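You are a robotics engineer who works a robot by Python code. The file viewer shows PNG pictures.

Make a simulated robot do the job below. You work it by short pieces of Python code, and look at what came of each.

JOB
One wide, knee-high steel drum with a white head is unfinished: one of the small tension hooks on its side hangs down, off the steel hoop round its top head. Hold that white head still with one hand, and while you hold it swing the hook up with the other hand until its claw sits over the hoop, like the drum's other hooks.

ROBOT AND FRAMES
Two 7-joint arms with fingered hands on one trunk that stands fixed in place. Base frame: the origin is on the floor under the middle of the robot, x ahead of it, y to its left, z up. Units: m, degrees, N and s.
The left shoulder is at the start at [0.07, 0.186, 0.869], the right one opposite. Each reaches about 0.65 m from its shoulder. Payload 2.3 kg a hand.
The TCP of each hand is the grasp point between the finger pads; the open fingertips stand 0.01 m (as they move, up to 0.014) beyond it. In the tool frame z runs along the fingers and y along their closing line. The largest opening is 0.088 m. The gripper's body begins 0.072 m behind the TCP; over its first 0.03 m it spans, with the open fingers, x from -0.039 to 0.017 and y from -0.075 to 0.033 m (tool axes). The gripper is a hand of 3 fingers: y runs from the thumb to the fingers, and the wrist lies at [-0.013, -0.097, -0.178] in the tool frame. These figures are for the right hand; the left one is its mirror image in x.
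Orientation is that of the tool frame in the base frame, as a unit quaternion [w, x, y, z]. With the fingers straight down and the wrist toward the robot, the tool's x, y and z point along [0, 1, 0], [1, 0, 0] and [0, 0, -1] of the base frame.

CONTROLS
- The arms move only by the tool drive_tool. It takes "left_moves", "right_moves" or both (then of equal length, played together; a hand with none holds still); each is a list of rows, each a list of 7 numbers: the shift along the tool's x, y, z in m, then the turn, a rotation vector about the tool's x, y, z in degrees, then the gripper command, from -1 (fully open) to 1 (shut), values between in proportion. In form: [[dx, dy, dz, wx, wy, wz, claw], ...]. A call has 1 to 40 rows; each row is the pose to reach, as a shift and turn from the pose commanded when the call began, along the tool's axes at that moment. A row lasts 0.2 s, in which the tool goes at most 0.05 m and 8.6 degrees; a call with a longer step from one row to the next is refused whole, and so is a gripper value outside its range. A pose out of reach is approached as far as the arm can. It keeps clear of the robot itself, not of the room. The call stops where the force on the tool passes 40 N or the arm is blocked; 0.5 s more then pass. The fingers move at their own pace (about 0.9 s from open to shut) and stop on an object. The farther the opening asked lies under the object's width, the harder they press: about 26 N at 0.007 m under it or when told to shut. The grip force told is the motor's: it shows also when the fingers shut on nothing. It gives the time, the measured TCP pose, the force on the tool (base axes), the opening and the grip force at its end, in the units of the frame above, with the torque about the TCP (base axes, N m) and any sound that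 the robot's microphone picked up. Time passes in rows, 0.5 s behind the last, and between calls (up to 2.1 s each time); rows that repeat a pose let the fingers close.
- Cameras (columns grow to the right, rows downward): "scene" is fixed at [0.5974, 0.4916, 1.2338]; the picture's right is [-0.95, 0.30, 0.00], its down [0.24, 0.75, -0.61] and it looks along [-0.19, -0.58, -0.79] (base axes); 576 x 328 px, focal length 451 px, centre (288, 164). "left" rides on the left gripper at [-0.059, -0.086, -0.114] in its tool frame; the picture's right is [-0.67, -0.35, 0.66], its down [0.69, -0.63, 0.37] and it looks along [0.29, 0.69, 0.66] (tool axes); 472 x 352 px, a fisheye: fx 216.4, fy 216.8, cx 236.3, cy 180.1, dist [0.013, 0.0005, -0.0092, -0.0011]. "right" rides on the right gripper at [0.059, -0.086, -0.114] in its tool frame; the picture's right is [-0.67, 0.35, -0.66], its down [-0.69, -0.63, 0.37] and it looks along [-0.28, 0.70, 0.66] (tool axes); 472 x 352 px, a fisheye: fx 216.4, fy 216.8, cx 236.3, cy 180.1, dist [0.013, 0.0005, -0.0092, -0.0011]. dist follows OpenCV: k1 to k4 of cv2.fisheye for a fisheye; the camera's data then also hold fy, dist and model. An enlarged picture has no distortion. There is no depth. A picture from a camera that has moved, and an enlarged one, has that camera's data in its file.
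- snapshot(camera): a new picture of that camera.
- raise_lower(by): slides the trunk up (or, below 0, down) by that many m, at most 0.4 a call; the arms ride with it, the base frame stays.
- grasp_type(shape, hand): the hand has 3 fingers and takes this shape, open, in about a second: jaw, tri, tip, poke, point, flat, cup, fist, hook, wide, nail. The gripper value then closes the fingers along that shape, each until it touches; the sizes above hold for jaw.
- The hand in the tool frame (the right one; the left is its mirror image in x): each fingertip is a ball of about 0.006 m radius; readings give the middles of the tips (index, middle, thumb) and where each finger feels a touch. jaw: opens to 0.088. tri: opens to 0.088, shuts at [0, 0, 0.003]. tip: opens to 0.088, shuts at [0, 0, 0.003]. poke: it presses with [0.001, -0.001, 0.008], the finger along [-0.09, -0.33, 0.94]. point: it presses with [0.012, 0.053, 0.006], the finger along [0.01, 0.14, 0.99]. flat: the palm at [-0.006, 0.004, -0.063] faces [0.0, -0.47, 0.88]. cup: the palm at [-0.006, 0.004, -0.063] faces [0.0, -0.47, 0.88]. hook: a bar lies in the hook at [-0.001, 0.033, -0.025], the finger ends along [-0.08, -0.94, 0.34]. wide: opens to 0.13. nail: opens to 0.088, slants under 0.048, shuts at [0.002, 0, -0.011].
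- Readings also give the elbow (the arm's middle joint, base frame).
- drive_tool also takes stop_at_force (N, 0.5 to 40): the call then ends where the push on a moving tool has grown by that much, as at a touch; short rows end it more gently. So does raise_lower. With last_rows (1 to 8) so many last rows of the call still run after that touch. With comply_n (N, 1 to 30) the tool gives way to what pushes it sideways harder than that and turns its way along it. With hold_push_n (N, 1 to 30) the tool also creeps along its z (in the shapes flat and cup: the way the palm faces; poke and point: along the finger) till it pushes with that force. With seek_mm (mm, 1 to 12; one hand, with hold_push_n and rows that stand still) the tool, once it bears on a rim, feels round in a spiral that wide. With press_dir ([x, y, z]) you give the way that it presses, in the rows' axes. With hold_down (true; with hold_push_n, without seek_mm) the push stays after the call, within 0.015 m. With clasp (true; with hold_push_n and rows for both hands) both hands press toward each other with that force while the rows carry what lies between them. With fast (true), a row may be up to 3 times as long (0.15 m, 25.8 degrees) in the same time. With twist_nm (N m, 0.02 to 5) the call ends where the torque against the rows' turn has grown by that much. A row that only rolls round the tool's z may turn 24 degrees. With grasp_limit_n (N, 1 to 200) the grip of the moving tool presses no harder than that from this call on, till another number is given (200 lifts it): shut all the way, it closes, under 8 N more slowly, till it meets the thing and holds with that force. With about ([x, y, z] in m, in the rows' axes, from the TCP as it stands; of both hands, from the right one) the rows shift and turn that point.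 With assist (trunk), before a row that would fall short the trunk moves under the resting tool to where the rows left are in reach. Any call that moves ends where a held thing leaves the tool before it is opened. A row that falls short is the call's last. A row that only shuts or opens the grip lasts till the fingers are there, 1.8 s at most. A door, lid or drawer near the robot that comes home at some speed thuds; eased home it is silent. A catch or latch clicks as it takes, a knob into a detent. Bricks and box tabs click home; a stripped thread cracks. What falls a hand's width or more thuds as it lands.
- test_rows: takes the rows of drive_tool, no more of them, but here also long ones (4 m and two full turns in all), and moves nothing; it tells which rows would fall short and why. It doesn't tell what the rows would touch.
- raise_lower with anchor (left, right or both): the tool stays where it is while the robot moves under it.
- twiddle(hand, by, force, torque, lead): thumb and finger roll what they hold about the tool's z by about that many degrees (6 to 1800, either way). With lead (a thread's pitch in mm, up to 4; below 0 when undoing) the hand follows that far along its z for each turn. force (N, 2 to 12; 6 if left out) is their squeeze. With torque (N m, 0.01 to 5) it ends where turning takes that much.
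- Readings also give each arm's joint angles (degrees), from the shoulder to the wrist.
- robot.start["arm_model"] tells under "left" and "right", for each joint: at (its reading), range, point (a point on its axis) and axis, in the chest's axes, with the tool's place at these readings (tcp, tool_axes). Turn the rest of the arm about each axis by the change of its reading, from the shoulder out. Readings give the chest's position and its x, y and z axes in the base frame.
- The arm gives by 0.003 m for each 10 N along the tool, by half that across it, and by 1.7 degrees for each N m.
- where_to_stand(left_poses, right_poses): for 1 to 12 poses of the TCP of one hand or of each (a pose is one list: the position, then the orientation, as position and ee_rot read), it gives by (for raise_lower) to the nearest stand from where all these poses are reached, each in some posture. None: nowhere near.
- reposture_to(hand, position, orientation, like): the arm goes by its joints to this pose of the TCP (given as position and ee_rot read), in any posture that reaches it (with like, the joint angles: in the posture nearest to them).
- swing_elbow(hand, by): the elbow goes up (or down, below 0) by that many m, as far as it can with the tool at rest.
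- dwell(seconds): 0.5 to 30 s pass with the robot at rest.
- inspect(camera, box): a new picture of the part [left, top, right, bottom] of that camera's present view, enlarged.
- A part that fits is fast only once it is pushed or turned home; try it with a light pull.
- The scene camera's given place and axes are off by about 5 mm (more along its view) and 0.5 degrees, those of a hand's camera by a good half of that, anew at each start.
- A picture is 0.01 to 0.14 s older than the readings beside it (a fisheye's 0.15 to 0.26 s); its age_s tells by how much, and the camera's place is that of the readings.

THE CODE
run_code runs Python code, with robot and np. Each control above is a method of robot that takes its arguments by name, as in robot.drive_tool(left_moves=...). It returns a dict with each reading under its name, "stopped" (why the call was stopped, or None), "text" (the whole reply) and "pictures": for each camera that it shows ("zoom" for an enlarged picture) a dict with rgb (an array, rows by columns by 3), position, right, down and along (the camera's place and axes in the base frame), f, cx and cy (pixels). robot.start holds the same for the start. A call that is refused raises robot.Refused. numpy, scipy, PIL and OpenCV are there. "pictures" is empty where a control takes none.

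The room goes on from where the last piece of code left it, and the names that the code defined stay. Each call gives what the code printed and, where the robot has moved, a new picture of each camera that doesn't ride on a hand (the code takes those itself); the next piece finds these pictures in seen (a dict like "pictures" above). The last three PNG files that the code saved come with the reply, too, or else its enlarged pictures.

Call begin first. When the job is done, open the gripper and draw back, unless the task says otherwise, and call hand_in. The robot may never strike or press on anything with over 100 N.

Request:
begin()

```text
The code runs in /workdir/runs/start0.
t: 0.0
left_position: [0.3679, 0.1516, 0.606]
left_ee_rot: [0.0, 0.707, 0.707, -0.001]
left_force: [-0.4, 0.4, -0.7]
left_wrist_torque: [-0.02, 0.01, 0.0]
left_width: 0.0876
left_gripper_force: 0.0
left_shape: jaw
left_fingertips: [[-0.0051, 0.0488, 0.0016], [0.0094, 0.0496, 0.0035], [-0.0006, -0.0497, 0.0014]]
left_joint angles: [129.2, -1.3, 5.9, 133.3, 8.8, 41.4, -5.1]
left_elbow: [0.2639, 0.1785, 0.9935]
right_position: [0.3316, -0.1105, 0.6475]
right_ee_rot: [-0.001, 0.707, 0.707, -0.002]
right_force: [0.7, -0.3, -0.1]
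right_wrist_torque: [-0.01, -0.01, -0.01]
right_width: 0.0877
right_gripper_force: 0.1
right_shape: jaw
right_fingertips: [[0.0047, 0.049, 0.0022], [-0.0087, 0.0499, 0.0025], [0.0002, -0.0497, 0.001]]
right_joint angles: [142.3, -5.6, 19.8, 144.0, 27.3, 41.3, -10.5]
right_elbow: [0.2276, -0.1571, 1.0366]
trunk travel left (down, up): [-0.427, 0.413]
chest position: [0.0017, 0.0005, 0.8699]
chest axes: [[1.0, 0.0004, -0.0019], [-0.0004, 1.0, -0.0002], [0.0019, 0.0002, 1.0]]
at 0 s; pictures: scene
```

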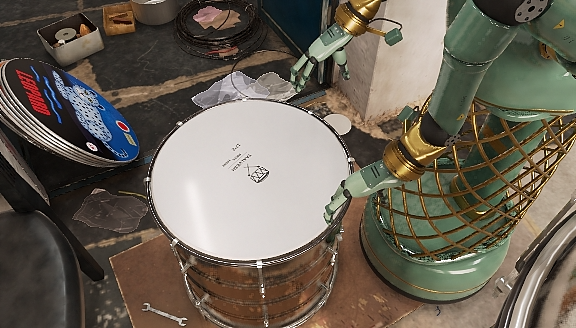

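```python
from PIL import Image
import json
print(robot.start.keys())
print(robot.start['arm_model'])
def save(p,name,scale=1):
    im=Image.fromarray(p['rgb'])
    if scale!=1: im=im.resize((int(im.width*scale),int(im.height*scale)),Image.LANCZOS)
    im.save(name)
r=robot.inspect(camera='scene',box=[130,80,380,328]); 
print({k:v for k,v in r['pictures']['zoom'].items() if k!='rgb'}, r['pictures']['zoom']['rgb'].shape)
save(r['pictures']['zoom'],'a.png')
for c in ['left','right']:
    r=robot.snapshot(camera=c); p=r['pictures'][c]
    print({k:v for k,v in p.items() if k!='rgb'})
    save(p,c+'.png',2)
```

```text
dict_keys(['stopped', 'text', 't', 'left_position', 'left_ee_rot', 'left_force', 'left_wrist_torque', 'left_width', 'left_gripper_force', 'left_shape', 'left_fingertips', 'left_joint angles', 'left_elbow', 'right_position', 'right_ee_rot', 'right_force', 'right_wrist_torque', 'right_width', 'right_gripper_force', 'right_shape', 'right_fingertips', 'right_joint angles', 'right_elbow', 'trunk travel left (down, up)', 'chest position', 'chest axes', 'pictures', 'arm_model'])
{'left': {'at': [129.19, -1.33, 5.88, 133.27, 8.84, 41.45, -5.09], 'range': [[-66.0, 170.0], [-23.0, 147.0], [-147.0, 147.0], [2.0, 144.0], [-164.0, 164.0], [-115.0, 115.0], [-172.0, 172.0]], 'point': [[0.0684, 0.132, -0.0005], [0.0684, 0.1858, -0.0004], [0.1215, 0.1842, 0.043], [0.2598, 0.1781, 0.1267], [0.2778, 0.1721, 0.0578], [0.2673, 0.1637, -0.0852], [0.3006, 0.1638, -0.129]], 'axis': [[0.0, -1.0, -0.0002], [-0.6334, -0.0002, 0.7738], [-0.7736, 0.0233, -0.6332], [0.0827, 0.9945, -0.0644], [0.0729, 0.0584, 0.9956], [0.0711, -0.996, 0.0533], [-0.6039, -0.0005, 0.7971]], 'slides': [False, False, False, False, False, False, False], 'tcp': [0.3647, 0.1511, -0.2627], 'tool_axes': [[-0.0004,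 1.0, 0.0003], [1.0, 0.0004, 0.0026], [0.0026, 0.0003, -1.0]]}, 'right': {'at': [142.27, -5.57, 19.77, 143.99, 27.31, 41.29, -10.5], 'range': [[-66.0, 170.0], [-23.0, 147.0], [-147.0, 147.0], [2.0, 144.0], [-164.0, 164.0], [-115.0, 115.0], [-172.0, 172.0]], 'point': [[0.0684, -0.1324, -0.0005], [0.0684, -0.1861, -0.0005], [0.1101, -0.1795, 0.0536], [0.2241, -0.1562, 0.166], [0.2414, -0.1405, 0.0986], [0.2321, -0.1233, -0.0437], [0.2652, -0.1234, -0.0876]], 'axis': [[0.0, -1.0, -0.0002], [0.7921, 0.0001, -0.6104], [0.6075, 0.0969, 0.7884], [-0.3237, 0.9366, 0.1343], [-0.065, 0.1196, -0.9907], [-0.1455, -0.9833, -0.1092], [0.6025, -0.0006, -0.7981]], 'slides': [False, False, False, False, False, False, False], 'tcp': [0.3291, -0.1108, -0.2215], 'tool_axes': [[0.0001, 1.0, -0.0007], [1.0, -0.0001, 0.0009], [0.0009, -0.0007, -1.0]]}}
{'position': array([0.5974, 0.4916, 1.2338]), 'right': array([-0.9523,  0.305 ,  0.    ]), 'down': array([ 0.2415,  0.754 , -0.6109]), 'along': array([-0.1863, -0.5818, -0.7917]), 'f': 595.9, 'cx': 331.6, 'cy': 111.1, 'age_s': 0.025} (328, 576, 3)
{'position': array([0.2812, 0.0931, 0.7204]), 'right': array([-0.3486, -0.6701, -0.6553]), 'down': array([-0.6307,  0.6849, -0.3649]), 'along': array([ 0.6933,  0.2861, -0.6615]), 'f': 216.4, 'cx': 236.3, 'cy': 180.1, 'fy': 216.8, 'dist': array([ 0.013 ,  0.0005, -0.0092, -0.0011]), 'model': 'fisheye', 'age_s': 0.228}
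{'position': array([ 0.2463, -0.0515,  0.7612]), 'right': array([ 0.3519, -0.6694,  0.6543]), 'down': array([-0.6306, -0.686 , -0.3629]), 'along': array([ 0.6918, -0.2849, -0.6635]), 'f': 216.4, 'cx': 236.3, 'cy': 180.1, 'fy': 216.8, 'dist': array([ 0.013 ,  0.0005, -0.0092, -0.0011]), 'model': 'fisheye', 'age_s': 0.177}
at 0 s; pictures: a.png, left.png, right.png
```

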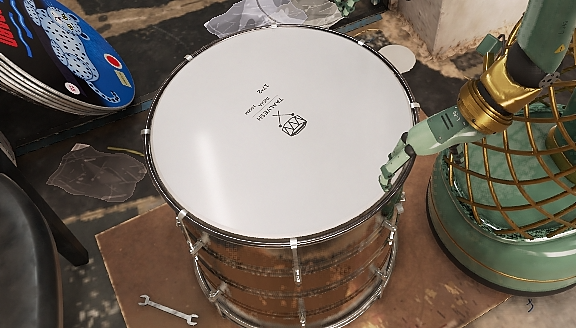

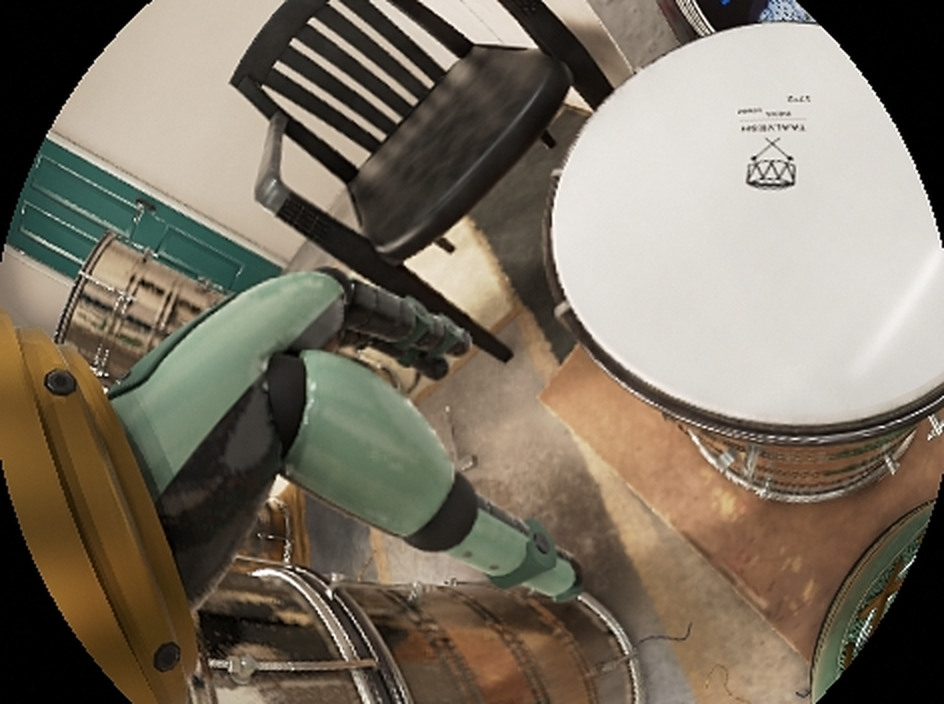

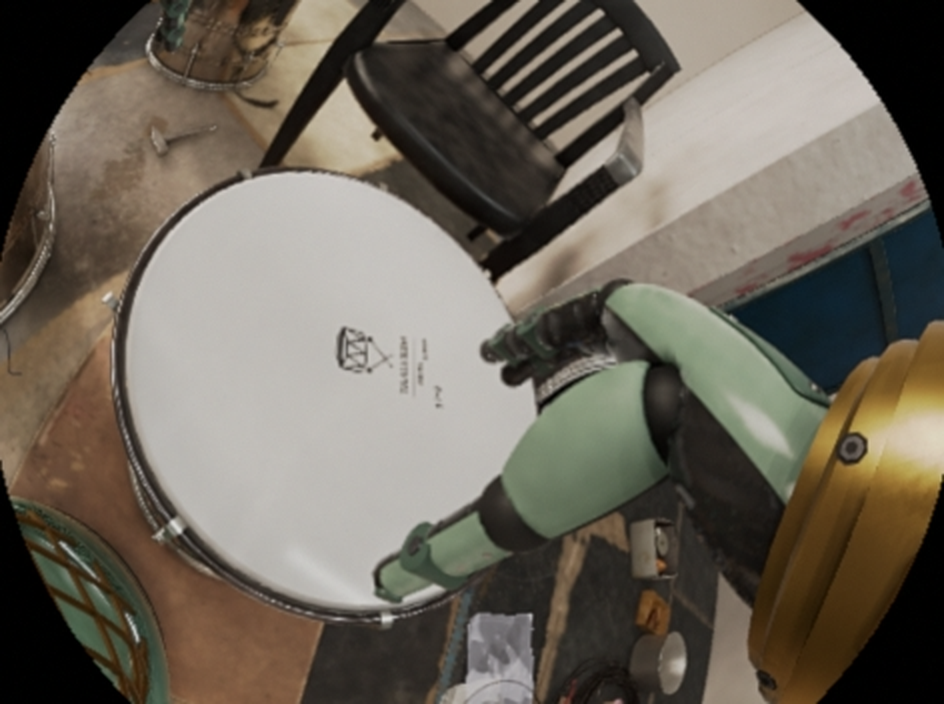

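```python
import cv2
from scipy.spatial.transform import Rotation as Rot
def ray(p,u,v):
    if p.get('model')=='fisheye':
        K=np.array([[p['f'],0,p['cx']],[0,p['fy'],p['cy']],[0,0,1]])
        x=(u-p['cx'])/p['f']; y=(v-p['cy'])/p['fy']; td=np.hypot(x,y); th=td
        k=p['dist']
        for i in range(20):
            th=td/(1+k[0]*th**2+k[1]*th**4+k[2]*th**6+k[3]*th**8)
        d=np.array([x/td*np.sin(th),y/td*np.sin(th),np.cos(th)])
    else:
        d=np.array([(u-p['cx'])/p['f'],(v-p['cy'])/p['f'],1.])
    w=d[0]*np.array(p['right'])+d[1]*np.array(p['down'])+d[2]*np.array(p['along'])
    return np.array(p['position']), w/np.linalg.norm(w)
def proj(p,X):
    d=np.array(X)-np.array(p['position'])
    x,y,z=d@np.array(p['right']),d@np.array(p['down']),d@np.array(p['along'])
    if p.get('model')=='fisheye':
        r=np.hypot(x,y); th=np.arctan2(r,z); k=p['dist']
        td=th*(1+k[0]*th**2+k[1]*th**4+k[2]*th**6+k[3]*th**8)
        return np.array([p['cx']+p['f']*td*x/r,p['cy']+p['fy']*td*y/r])
    return np.array([p['cx']+p['f']*x/z,p['cy']+p['f']*y/z])
def atz(p,u,v,z):
    o,d=ray(p,u,v); return o+d*(z-o[2])/d[2]
def tri(rays):
    A=np.zeros((3,3));b=np.zeros(3)
    for o,d in rays:
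        M=np.eye(3)-np.outer(d,d);A+=M;b+=M@o
    X=np.linalg.solve(A,b)
    return X,[np.linalg.norm(np.cross(X-o,d)) for o,d in rays]
S0=robot.snapshot(camera='scene')['pictures']['scene']
L0=robot.snapshot(camera='left')['pictures']['left']
R0=robot.snapshot(camera='right')['pictures']['right']
z1=robot.inspect(camera='scene',box=[290,190,386,290])['pictures']['zoom']; save(z1,'a.png',2)
z2=robot.inspect(camera='scene',box=[215,240,311,310])['pictures']['zoom']; save(z2,'b.png',2)
z3=robot.inspect(camera='left',box=[320,170,472,280])['pictures']['zoom']; save(z3,'c.png',2)
print(tri([ray(S0,258,175),ray(L0,385.5,87),ray(R0,176,175)]))
```

```text
(array([ 0.47928252, -0.08523724,  0.43961986]), [np.float64(0.00325072244011019), np.float64(0.006211404019179472), np.float64(0.004382378021023641)])
at 0 s; pictures: a.png, b.png, c.png
```

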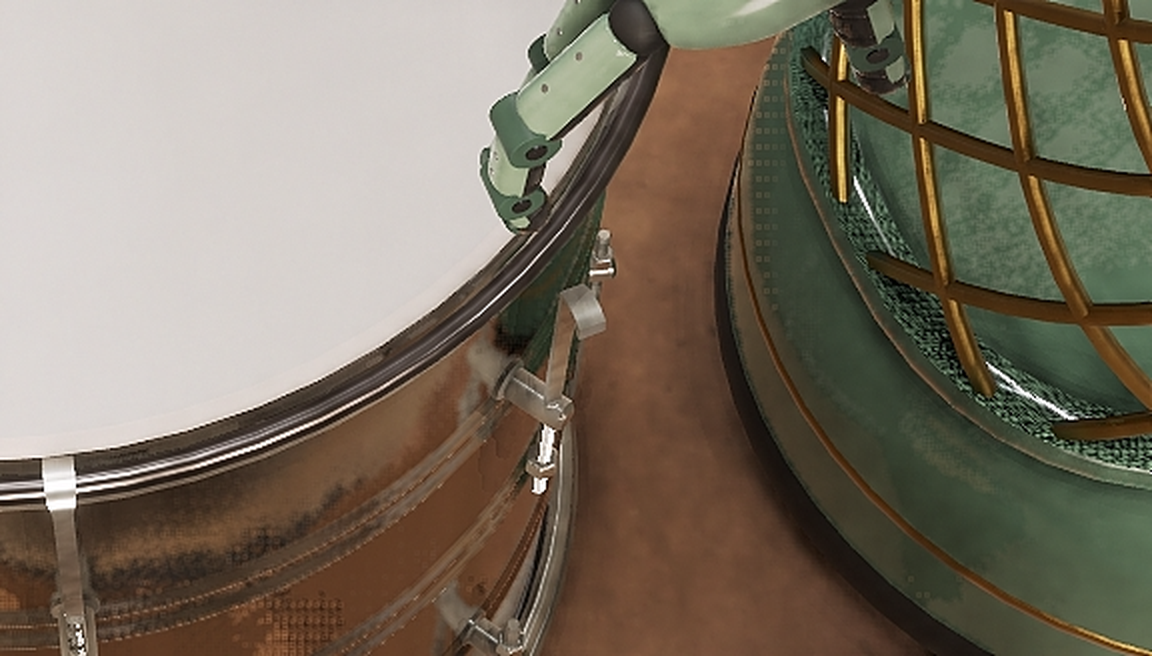

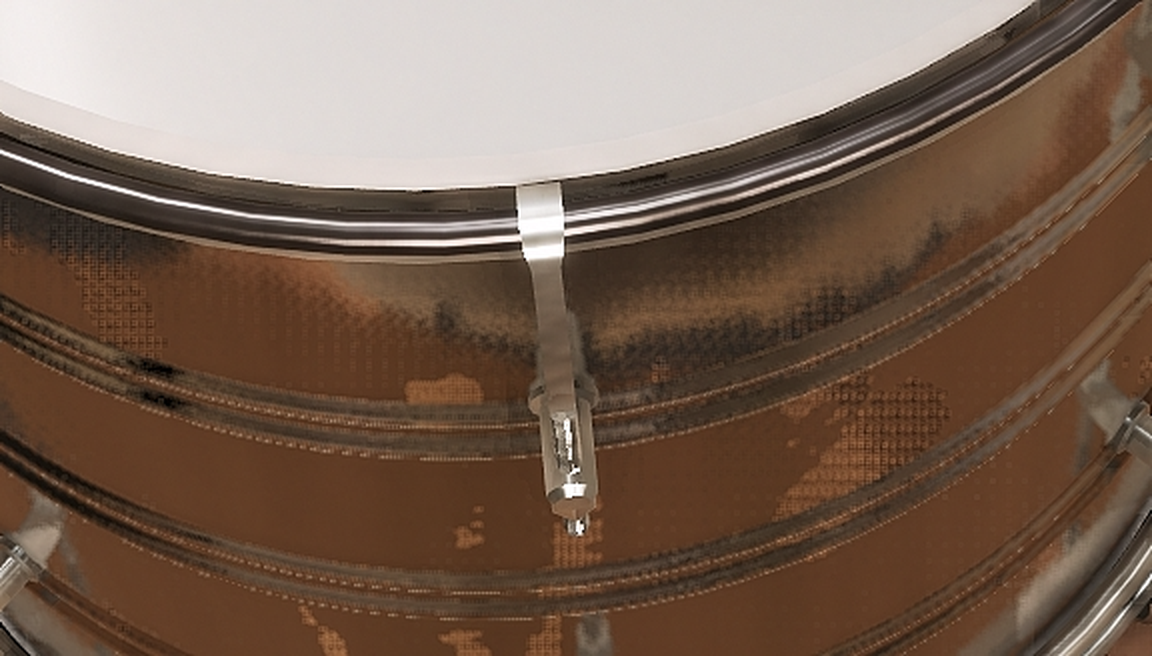

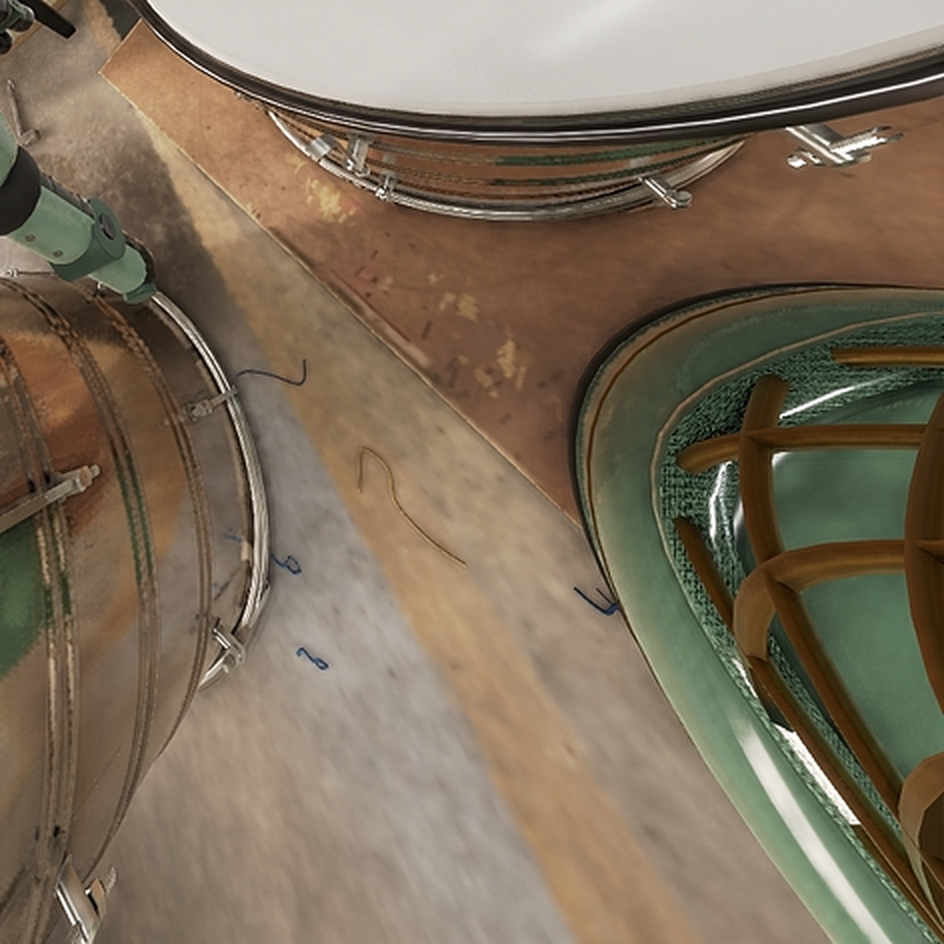

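```python
zs=robot.inspect(camera='scene',box=[312,205,362,255])['pictures']['zoom']; save(zs,'a.png',2)
zl=robot.inspect(camera='left',box=[322,195,382,255])['pictures']['zoom']; save(zl,'b.png',2)
zr=robot.inspect(camera='right',box=[30,120,90,180])['pictures']['zoom']; save(zr,'c.png',2)
for z in (zs,zl,zr): print(z['rgb'].shape,z['f'],z['cx'],z['cy'])
```

```text
(328, 576, 3) 2955.8 -33.4 -269.0
(472, 472, 3) 1137.2 -475.6 -48.1
(472, 472, 3) 710.4 1037.6 386.9
at 0 s; pictures: a.png, b.png, c.png
```

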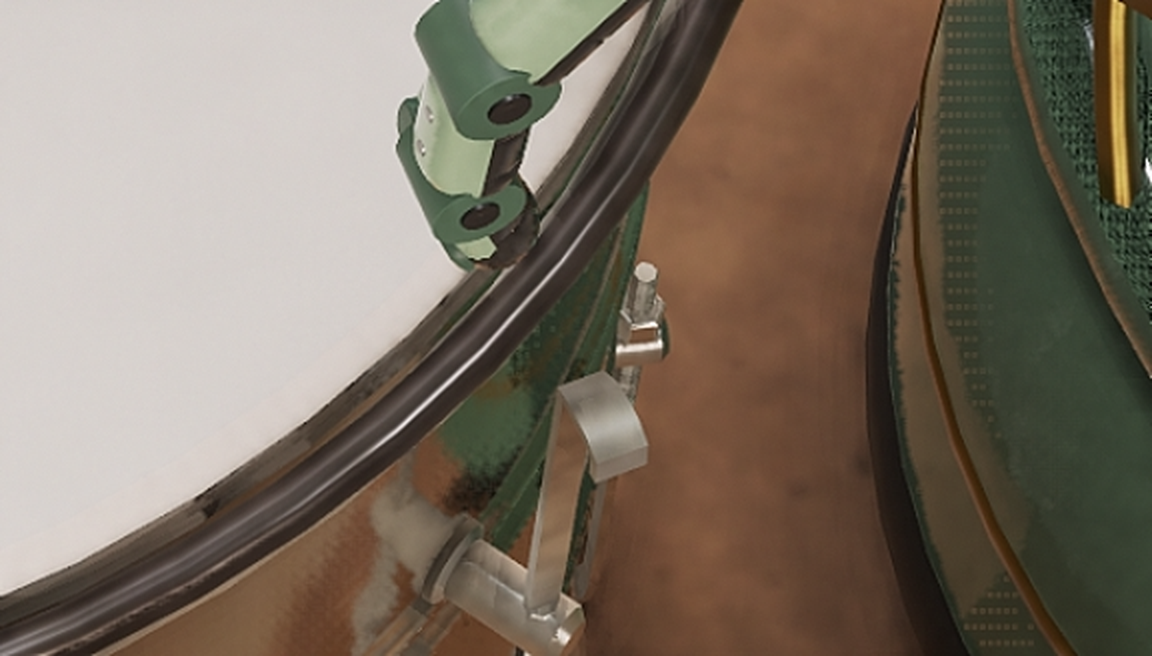

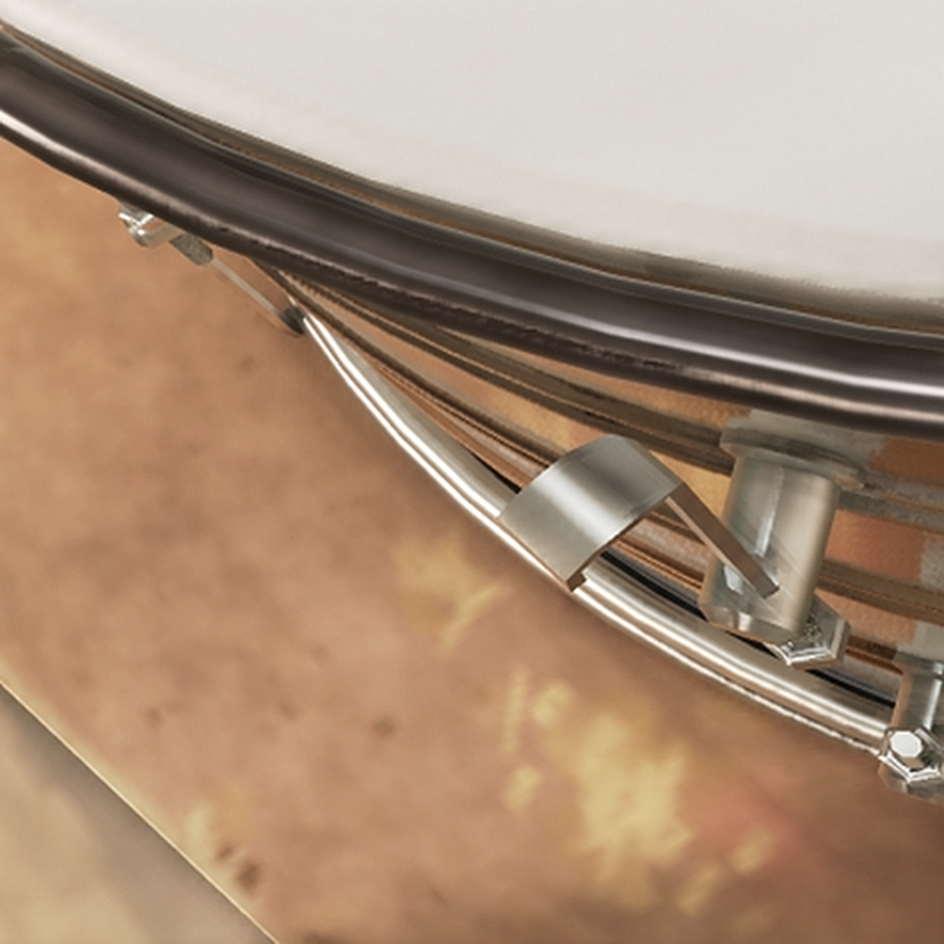

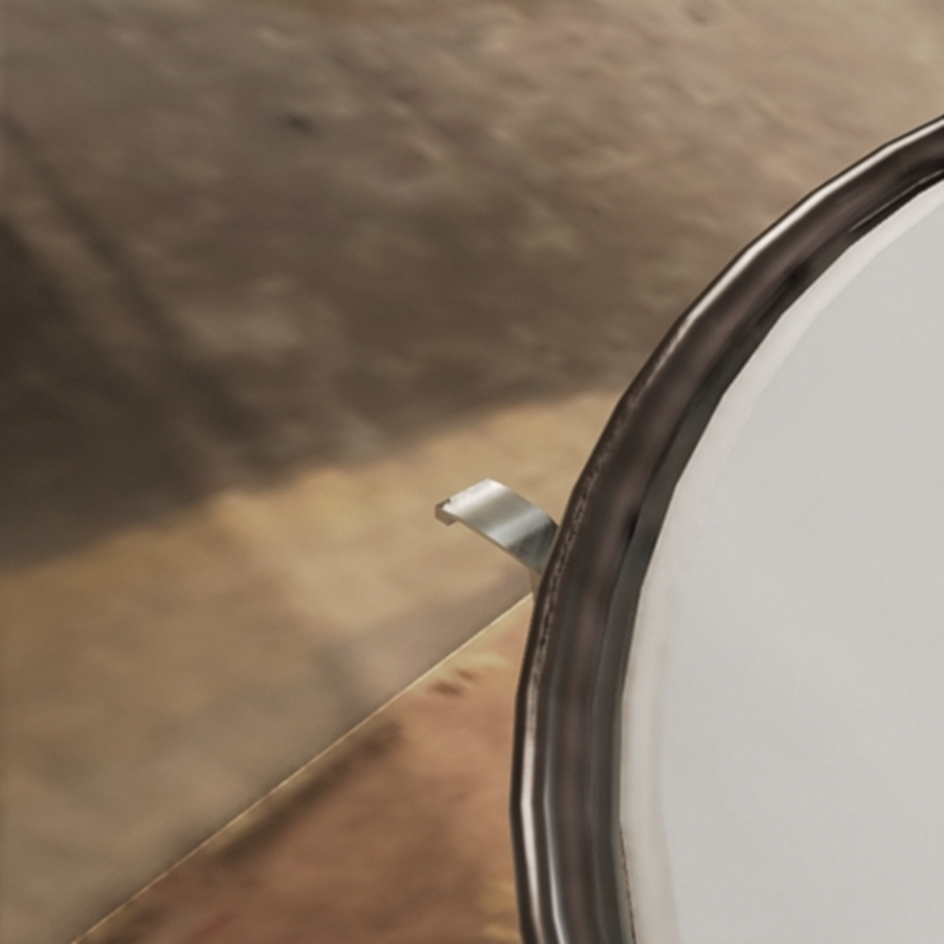

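```python
np.set_printoptions(precision=4,suppress=True)
def r2(p,u,v,s=2): return ray(p,(u+0.5)/s-0.5,(v+0.5)/s-0.5)
pairs={'innerA':((560,388),(612,433)),'innerB':((606,371),(683,482)),'outerA':((590,462),(497,517)),'outerB':((648,445),(567,578)),'stembase':((541,610),(765,592)),'postend':((570,635),(750,625)),'postbase':((455,555),(790,455))}
for k,(a,b) in pairs.items():
    print(k,tri([r2(zs,*a),r2(zl,*b)]))
print(tri([r2(zs,648,445),r2(zl,567,578),r2(zr,436,506)]))
print(tri([r2(zs,590,462),r2(zl,497,517),r2(zr,488,479)]))
# white head outline
def outline(p,seed):
    im=p['rgb'].astype(int)
    g=im.min(2); sat=im.max(2)-im.min(2)
    m=((g>150)&(sat<30)).astype(np.uint8)
    n,l=cv2.connectedComponents(m,connectivity=4)
    mm=(l==l[seed[1],seed[0]]).astype(np.uint8)
    c=max(cv2.findContours(mm,cv2.RETR_EXTERNAL,cv2.CHAIN_APPROX_NONE)[0],key=len)[:,0,:]
    return c
from scipy.optimize import least_squares
cs=outline(S0,(230,200)); cl=outline(L0,(370,140)); cr=outline(R0,(130,200))
def fit(sets):
    rs=[[ray(p,u,v) for u,v in c[::3]] for p,c in sets]
    O=np.array([o for r in rs for o,d in r]); D=np.array([d for r in rs for o,d in r])
    def f(x):
        P=O+D*((x[2]-O[:,2])/D[:,2])[:,None]
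        return np.hypot(P[:,0]-x[0],P[:,1]-x[1])-x[3]
    s=least_squares(f,[0.5,-0.08,0.44,0.2],loss='cauchy',f_scale=0.002); return s.x
print(fit([(S0,cs),(L0,cl),(R0,cr)]),fit([(L0,cl),(R0,cr)]),fit([(S0,cs),(R0,cr)]),fit([(S0,cs),(L0,cl)]))
```

```text
innerA (array([0.3633, 0.0884, 0.403 ]), [np.float64(0.0009334051156398922), np.float64(0.0009334051156399916)])
innerB (array([0.3551, 0.0871, 0.402 ]), [np.float64(0.00065906655797017), np.float64(0.0006590665579701627)])
outerA (array([0.3635, 0.1036, 0.4046]), [np.float64(0.00190696606957438), np.float64(0.0019069660695743994)])
outerB (array([0.3539, 0.1031, 0.4044]), [np.float64(0.0014119717615648903), np.float64(0.0014119717615647654)])
stembase (array([0.3582, 0.0878, 0.3209]), [np.float64(0.0019434198589262097), np.float64(0.0019434198589262234)])
postend (array([0.3556, 0.0929, 0.3204]), [np.float64(0.001221011818174217), np.float64(0.0012210118181742201)])
postbase (array([0.3692, 0.073 , 0.321 ]), [np.float64(0.0008765305949528982), np.float64(0.0008765305949528809)])
(array([0.3531, 0.1056, 0.4102]), [np.float64(0.003505179223779166), np.float64(0.0023298904102563036), np.float64(0.0035653502773680076)])
(array([0.3624, 0.1062, 0.4102]), [np.float64(0.004085097212800462), np.float64(0.002258453928389401), np.float64(0.003815866228665964)])
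[ 0.4901 -0.1018  0.4433  0.218 ] [ 0.4798 -0.0996  0.458   0.2103] [ 0.4898 -0.1012  0.4422  0.2186] [ 0.4946 -0.1007  0.443   0.215 ]
at 0 s; pictures: none, as the robot has not moved
```

```python
for z in (0.4,0.5,0.6,0.7):
    print(z,[atz(S0,u,v,z) for u,v in [(497,325),(525,270),(572,222)]])
a=robot.inspect(camera='scene',box=[400,180,576,328])['pictures']['zoom']; save(a,'a.png',1.5)
a=robot.inspect(camera='scene',box=[155,225,215,290])['pictures']['zoom']; save(a,'b.png',2)
a=robot.inspect(camera='right',box=[60,240,110,290])['pictures']['zoom']; save(a,'c.png',1.5)
```

```text
0.4 [array([0.1502, 0.3505, 0.4   ]), array([0.0355, 0.2741, 0.4   ]), array([-0.1263,  0.2114,  0.4   ])]
0.5 [array([0.2038, 0.3674, 0.5   ]), array([0.1029, 0.3002, 0.5   ]), array([-0.0395,  0.245 ,  0.5   ])]
0.6 [array([0.2575, 0.3843, 0.6   ]), array([0.1703, 0.3263, 0.6   ]), array([0.0473, 0.2786, 0.6   ])]
0.7 [array([0.3111, 0.4013, 0.7   ]), array([0.2377, 0.3524, 0.7   ]), array([0.1341, 0.3122, 0.7   ])]
at 0 s; pictures: a.png, b.png, c.png
```

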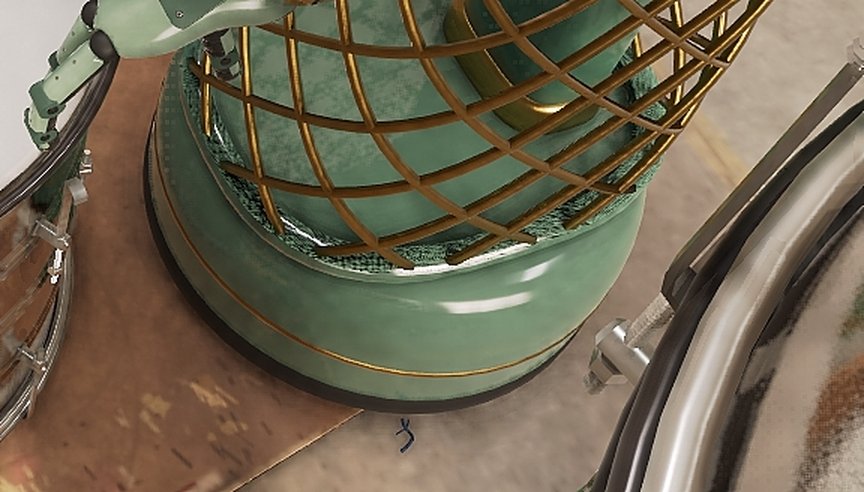

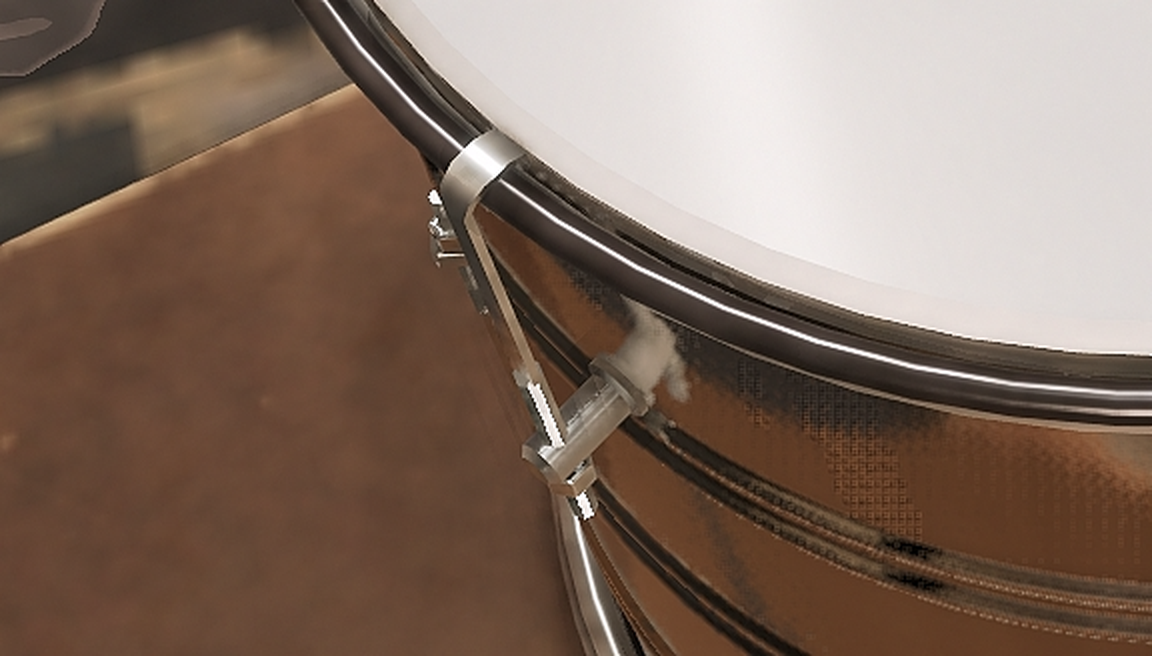

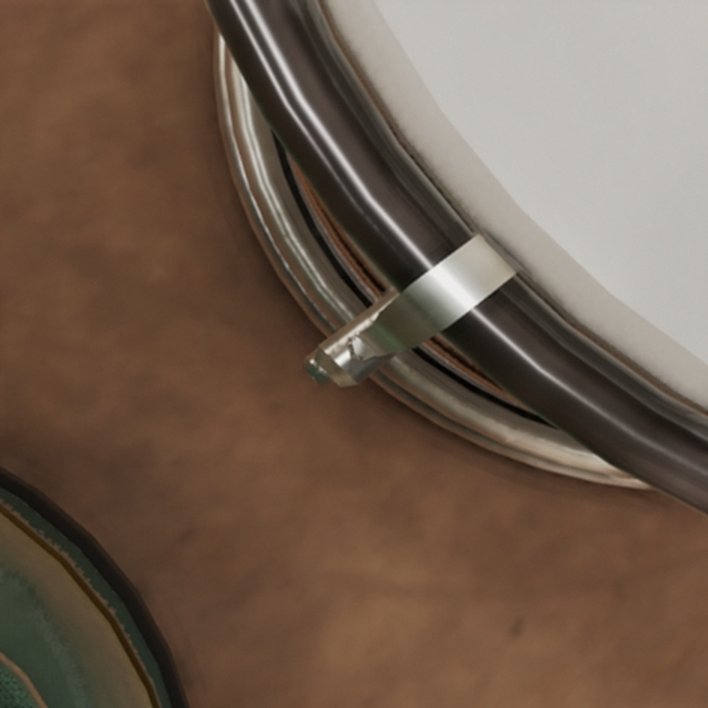

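```python
print(tri([ray(S0,502.6,283.8),ray(L0,122,334)]))
for uv in [(122,334),(105,295),(160,292),(200,345),(290,298),(318,340),(225,293)]:
    o,d=ray(L0,*uv); print(uv,d,[o+d*t for t in (0.3,0.4,0.5)], atz(L0,*uv,0.01) if d[2]<0 else None)
def q2R(q): return Rot.from_quat([q[1],q[2],q[3],q[0]]).as_matrix()
def R2q(R):
    q=Rot.from_matrix(R).as_quat(); return [float(q[3]),float(q[0]),float(q[1]),float(q[2])]
last=robot.start
def pose(h,r=None):
    r=r or last
    return np.array(r[h+'_position']),q2R(r[h+'_ee_rot'])
Rdown=np.array([[0,1,0],[1,0,0],[0,0,-1.]]).T
def Rz(a): return Rot.from_euler('z',a,degrees=True).as_matrix()
def Ry(a): return Rot.from_euler('y',a,degrees=True).as_matrix()
def Rx(a): return Rot.from_euler('x',a,degrees=True).as_matrix()
AM=robot.start['arm_model']
def fk(h,q,chest=(0.0017,0.0005,0.8699),pts=False):
    m=AM[h]; R=np.eye(3); t=np.zeros(3); P=[]
    for i in range(7):
        a=np.array(m['axis'][i]); a=a/np.linalg.norm(a); p=np.array(m['point'][i])
        P.append(R@p+t+np.array(chest))
        Ri=Rot.from_rotvec(a*np.radians(q[i]-m['at'][i])).as_matrix()
        t=t+R@(p-Ri@p); R=R@Ri
    X=R@np.array(m['tcp'])+t+np.array(chest); RR=R@np.array(m['tool_axes']).T
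    return (X,RR,P) if pts else (X,RR)
print(fk('left',AM['left']['at'],pts=True))
a=robot.inspect(camera='left',box=[80,240,330,352])['pictures']['zoom']; save(a,'a.png',2)
```

```text
(array([0.2963, 0.3367, 0.6532]), [np.float64(0.04514623826962361), np.float64(0.04514623826962366)])
(122, 334) [ 0.2123  0.914  -0.3457] [array([0.3449, 0.3673, 0.6167]), array([0.3661, 0.4587, 0.5821]), array([0.3873, 0.5501, 0.5475])] [0.7174 1.9712 0.01  ]
(105, 295) [ 0.3732  0.885  -0.2785] [array([0.3932, 0.3586, 0.6369]), array([0.4305, 0.4471, 0.609 ]), array([0.4678, 0.5356, 0.5812])] [1.2333 2.3508 0.01  ]
(160, 292) [ 0.3744  0.7824 -0.4977] [array([0.3935, 0.3278, 0.5711]), array([0.431 , 0.4061, 0.5213]), array([0.4684, 0.4843, 0.4716])] [0.8156 1.2099 0.01  ]
(200, 345) [ 0.1174  0.7731 -0.6233] [array([0.3164, 0.325 , 0.5334]), array([0.3282, 0.4023, 0.4711]), array([0.3399, 0.4796, 0.4087])] [0.415  0.9742 0.01  ]
(290, 298) [ 0.1712  0.4303 -0.8863] [array([0.3326, 0.2222, 0.4545]), array([0.3497, 0.2652, 0.3659]), array([0.3668, 0.3082, 0.2772])] [0.4184 0.438  0.01  ]
(318, 340) [-0.0573  0.4176 -0.9068] [array([0.264 , 0.2184, 0.4484]), array([0.2583, 0.2602, 0.3577]), array([0.2526, 0.3019, 0.267 ])] [0.2363 0.4203 0.01  ]
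(225, 293) [ 0.3057  0.6209 -0.7218] [array([0.3729, 0.2794, 0.5039]), array([0.4035, 0.3415, 0.4317]), array([0.4341, 0.4035, 0.3595])] [0.5821 0.7042 0.01  ]
(array([0.3664, 0.1516, 0.6072]), array([[-0.0004,  1.    ,  0.0026],
       [ 1.    ,  0.0004,  0.0003],
       [ 0.0003,  0.0026, -1.    ]]), [array([0.0701, 0.1325, 0.8694]), array([0.0701, 0.1863, 0.8695]), array([0.1232, 0.1847, 0.9129]), array([0.2615, 0.1786, 0.9966]), array([0.2795, 0.1726, 0.9277]), array([0.269 , 0.1642, 0.7847]), array([0.3023, 0.1643, 0.7409])])
at 0 s; pictures: a.png
```

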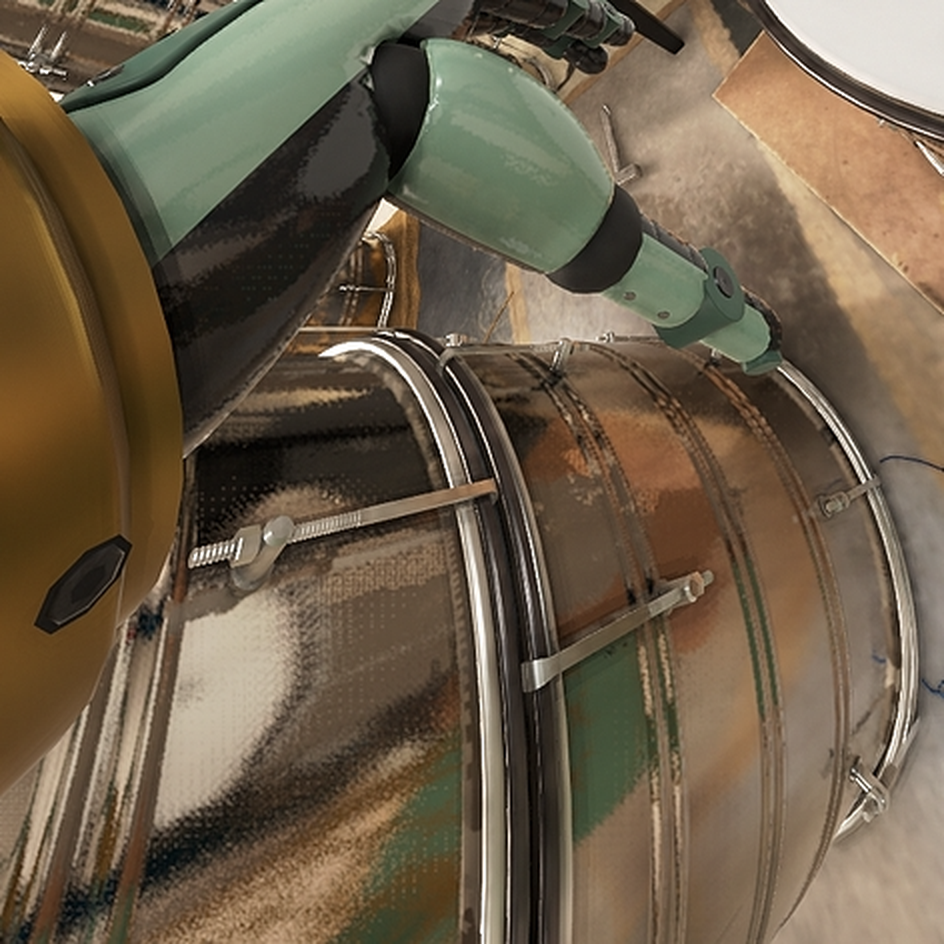

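```python
AX=np.array([0.358,0.088])
def hookpose(phi,z,t=30,off=0.012,ax=None):
    ax=AX if ax is None else ax
    R=Rz(phi-90)@Rx(-t)@Rdown
    p=np.array([ax[0]+off*np.cos(np.radians(phi)),ax[1]+off*np.sin(np.radians(phi)),z])
    return p,R
def ik(h,p,R,q0,chest,w=0.002,qref=None):
    lo=np.array(AM[h]['range'])[:,0]; hi=np.array(AM[h]['range'])[:,1]
    qref=np.array(q0 if qref is None else qref)
    def f(q):
        X,RR=fk(h,q,chest)
        return np.r_[(X-p)*10,Rot.from_matrix(RR@R.T).as_rotvec(),w*np.radians(q-qref)]
    s=least_squares(f,np.clip(q0,lo+1,hi-1),bounds=(lo,hi))
    return s.x,np.linalg.norm(s.fun[:6])
for t in (20,35):
  for dz in (-0.05,-0.15):
    print('tilt',t,'dz',dz)
    q=np.array(AM['left']['at']); ch=(0.0017,0.0005,0.87+dz)
    for phi,z in [(90,0.405),(90,0.45),(60,0.45),(30,0.45),(0,0.45),(-30,0.45),(-55,0.45)]:
        p,R=hookpose(phi,z,t); q,e=ik('left',p,R,q,ch)
        P=fk('left',q,ch,True)[2]
        print(phi,np.round(q),round(e,4),P[3],P[5])
ps=[list(map(float,hookpose(phi,z)[0]))+R2q(hookpose(phi,z)[1]) for phi,z in [(90,0.405),(90,0.45),(30,0.45),(-20,0.45),(-55,0.45)]]
print(robot.where_to_stand(left_poses=ps)['text'])
```

```text
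tilt 20 dz -0.05
90 [ 84.   8.  11. 101. -17.  53.  10.] 0.0 [0.2938 0.2135 0.7737] [0.2611 0.1727 0.5677]
90 [ 95.   9.  10. 113. -15.  54.   8.] 0.0 [0.298  0.2169 0.8173] [0.2611 0.1727 0.6127]
60 [ 97.  10.   3.  98. -59.  38.  26.] 0.0 [0.297  0.223  0.8239] [0.3164 0.2099 0.6127]
30 [ 92.  -4. -12.  76. -95.  53.  54.] 0.0 [0.2993 0.1764 0.8043] [0.383  0.2144 0.6126]
0 [  80.   -9.  -23.   43. -114.   73.   64.] 0.0 [0.2904 0.161  0.7588] [0.4428 0.1849 0.6126]
-30 [  68.  -10.  -32.   12. -124.   87.   63.] 0.0892 [0.2741 0.1582 0.7171] [0.4626 0.1322 0.6225]
-55 [  68.  -17.  -39.   12. -130.   91.   49.] 0.1577 [0.2709 0.1324 0.7214] [0.4566 0.0825 0.6307]
tilt 20 dz -0.15
90 [109.  12.  12. 125. -11.  51.   4.] 0.0 [0.2899 0.2312 0.7699] [0.2611 0.1727 0.5677]
90 [121.  13.  11. 133.  -8.  47.   4.] 0.0 [0.2734 0.2333 0.816 ] [0.2611 0.1727 0.6127]
60 [117.  34.  20. 117. -39.  12.  -9.] 0.0 [0.2518 0.3086 0.7894] [0.3164 0.2098 0.6127]
30 [100.  42.  48.  95. -31. -29. -47.] 0.0 [0.2511 0.3272 0.7354] [0.3829 0.2142 0.6127]
0 [ 92.  29.  57.  70. -28. -60. -71.] 0.0 [0.2805 0.2788 0.713 ] [0.4427 0.1848 0.6128]
-30 [ 86.  10.  58.  42. -31. -87. -94.] 0.0 [0.2976 0.2052 0.6917] [0.4798 0.1295 0.6128]
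-55 [  79.  -10.   55.   12.  -38. -108. -117.] 0.0059 [0.2857 0.1283 0.6645] [0.4848 0.0744 0.6135]
tilt 35 dz -0.05
90 [ 78.  15.   9.  93. -41.  55.  31.] 0.0 [0.2834 0.2403 0.7528] [0.261  0.2124 0.5433]
90 [ 90.  16.   7. 106. -39.  56.  28.] 0.0 [0.2908 0.2463 0.796 ] [0.261  0.2124 0.5883]
60 [ 89.   5.  -8.  84. -78.  56.  58.] 0.0 [0.2974 0.2106 0.7945] [0.3363 0.2442 0.5882]
30 [  78.   -2.  -21.   49. -101.   73.   79.] 0.0 [0.2898 0.1872 0.7516] [0.4173 0.2342 0.5882]
0 [  66.   -3.  -26.   12. -117.   85.   87.] 0.1347 [0.2711 0.1861 0.7079] [0.4569 0.186  0.6047]
-30 [  68.  -12.  -35.   12. -124.   89.   72.] 0.2881 [0.2739 0.1524 0.7185] [0.4622 0.1211 0.6251]
-55 [  68.  -20.  -38.   12. -137.   91.   58.] 0.3351 [0.268  0.1214 0.7222] [0.451  0.0614 0.6322]
tilt 35 dz -0.15
90 [102.  27.  12. 120. -36.  48.  16.] 0.0 [0.2755 0.2873 0.7416] [0.2611 0.2124 0.5433]
90 [115.  28.   9. 128. -33.  45.  16.] 0.0 [0.2637 0.2912 0.7856] [0.2611 0.2124 0.5883]
60 [115.  11.  -5. 106. -87.  48.  61.] 0.0 [0.283  0.2314 0.7936] [0.3363 0.2442 0.5882]
30 [ 105.   -0.  -13.   76. -112.   69.   78.] 0.0 [0.2968 0.1904 0.7577] [0.4173 0.2342 0.5882]
0 [  89.   -6.  -18.   36. -125.   93.   85.] 0.0 [0.298  0.171  0.6928] [0.4825 0.1849 0.5882]
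-30 [  80.  -11.  -24.   12. -133.  106.   78.] 0.1292 [0.2892 0.15   0.6598] [0.4916 0.1164 0.6045]
-55 [  80.  -21.  -41.   12. -131.  110.   61.] 0.1834 [0.2821 0.1169 0.6638] [0.4781 0.0527 0.6123]
by: None
at 0 s; pictures: scene
```

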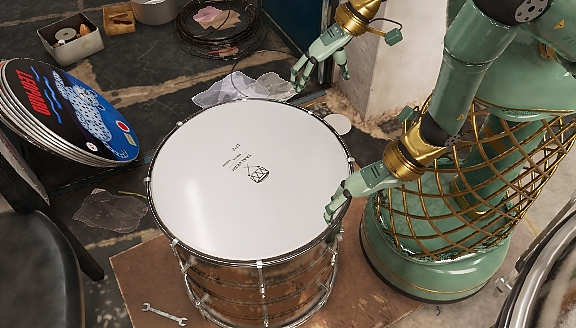

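```python
def show(r,hs=('left','right')):
    global last
    last=r
    print('t',r.get('t'),'stopped',r['stopped'])
    for h in hs:
        if h+'_position' in r:
            print(h,'p',r[h+'_position'],'q',r[h+'_ee_rot'],'F',r[h+'_force'],'T',r[h+'_wrist_torque'],'w',r[h+'_width'],'g',r[h+'_gripper_force'],'elb',r[h+'_elbow'],'j',np.round(r[h+'_joint angles']))
    for k in r:
        if 'sound' in k or 'touch' in k: print(k,r[k])
def rows_to(p0,R0,wps,claw,step=0.02,astep=5):
    rows=[]; pa,Ra=p0,R0
    for (pb,Rb) in wps:
        rv=Rot.from_matrix(Ra.T@Rb).as_rotvec()
        n=int(max(1,np.ceil(np.linalg.norm(pb-pa)/step-1e-6),np.ceil(np.degrees(np.linalg.norm(rv))/astep-1e-6)))
        for i in range(1,n+1):
            p=pa+(pb-pa)*i/n; R=Ra@Rot.from_rotvec(rv*i/n).as_matrix()
            rows.append([float(x) for x in np.r_[R0.T@(p-p0),np.degrees(Rot.from_matrix(R0.T@R).as_rotvec()),claw]])
        pa,Ra=pb,Rb
    return rows
CL={'left':-1,'right':-1}
def go(h,wps,claw=None,step=0.02,astep=5,hold=0,quiet=False,**kw):
    if claw is not None: CL[h]=claw
    p0,R0=pose(h)
    rows=rows_to(p0,R0,[(np.array(p,float),R) for p,R in wps],CL[h],step,astep)
    rows+= [rows[-1]]*hold
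    r=robot.drive_tool(**{h+'_moves':rows},**kw)
    show(r,() if quiet else (h,)); return r
r=robot.raise_lower(by=-0.11); show(r); print(r['text'])
```

```text
t 1.9 stopped None
left p [0.3668, 0.1526, 0.4951] q [0.0, 0.707, 0.707, -0.001] F [0.2, -0.4, -0.7] T [0.0, 0.02, -0.02] w 0.0876 g 0.1 elb [0.2617, 0.1774, 0.8867] j [129.  -1.   6. 133.   9.  41.  -5.]
right p [0.3312, -0.1109, 0.5388] q [-0.001, 0.707, 0.707, -0.002] F [0.2, 0.3, -0.8] T [0.0, 0.02, 0.01] w 0.0878 g 0.2 elb [0.2252, -0.1583, 0.9255] j [142.  -6.  20. 144.  27.  41. -10.]
t: 1.9
left_position: [0.3668, 0.1526, 0.4951]
left_ee_rot: [0.0, 0.707, 0.707, -0.001]
left_force: [0.2, -0.4, -0.7]
left_wrist_torque: [0.0, 0.02, -0.02]
left_width: 0.0876
left_gripper_force: 0.1
left_shape: jaw
left_fingertips: [[-0.0051, 0.0488, 0.0016], [0.0094, 0.0496, 0.0035], [-0.0006, -0.0497, 0.0014]]
left_joint angles: [129.2, -1.2, 5.8, 133.2, 8.8, 41.3, -5.1]
left_elbow: [0.2617, 0.1774, 0.8867]
right_position: [0.3312, -0.1109, 0.5388]
right_ee_rot: [-0.001, 0.707, 0.707, -0.002]
right_force: [0.2, 0.3, -0.8]
right_wrist_torque: [0.0, 0.02, 0.01]
right_width: 0.0878
right_gripper_force: 0.2
right_shape: jaw
right_fingertips: [[0.0047, 0.049, 0.0022], [-0.0087, 0.0499, 0.0025], [0.0002, -0.0497, 0.001]]
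right_joint angles: [142.5, -5.7, 19.7, 144.0, 27.2, 41.0, -10.4]
right_elbow: [0.2252, -0.1583, 0.9255]
trunk travel left (down, up): [-0.317, 0.523]
chest position: [0.0018, 0.0003, 0.7596]
chest axes: [[1.0, 0.0, -0.0017], [0.0, 1.0, -0.0002], [0.0017, 0.0002, 1.0]]
at 2 s; pictures: scene
```

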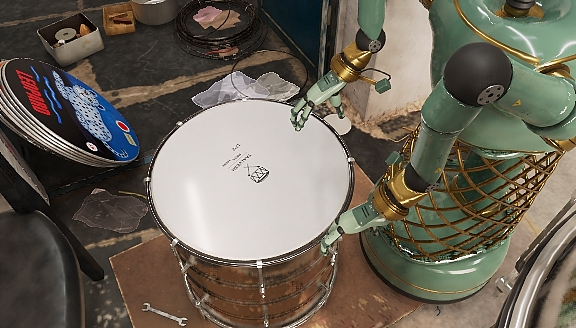

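```python
def look(cam,X,half=25,name=None,s=2):
    p=robot.snapshot(camera=cam)['pictures'][cam]
    u,v=proj(p,X); H,W=p['rgb'].shape[:2]
    box=[int(max(0,u-half)),int(max(0,v-half)),int(min(W,u+half)),int(min(H,v+half))]
    z=robot.inspect(camera=cam,box=box)['pictures']['zoom']
    if name: save(z,name,s)
    return p,z
R=Rz(0)@Rx(-30)@Rdown
r=go('left',[([0.34,0.19,0.47],Rx(-15)@Rdown),([0.34,0.18,0.43],R)])
pA,zA=look('left',[0.358,0.092,0.375],60,'b.png'); save(pA,'a.png',2)
```

```text
t 3.7 stopped None
left p [0.3399, 0.1786, 0.4308] q [0.183, 0.684, 0.682, -0.183] F [-0.4, 0.5, -0.7] T [-0.02, -0.03, 0.0] w 0.0876 g 0.1 elb [0.2295, 0.3516, 0.7806] j [105.  46.   6. 118. -50.  39.   9.]
at 4 s; pictures: scene, b.png, a.png
```

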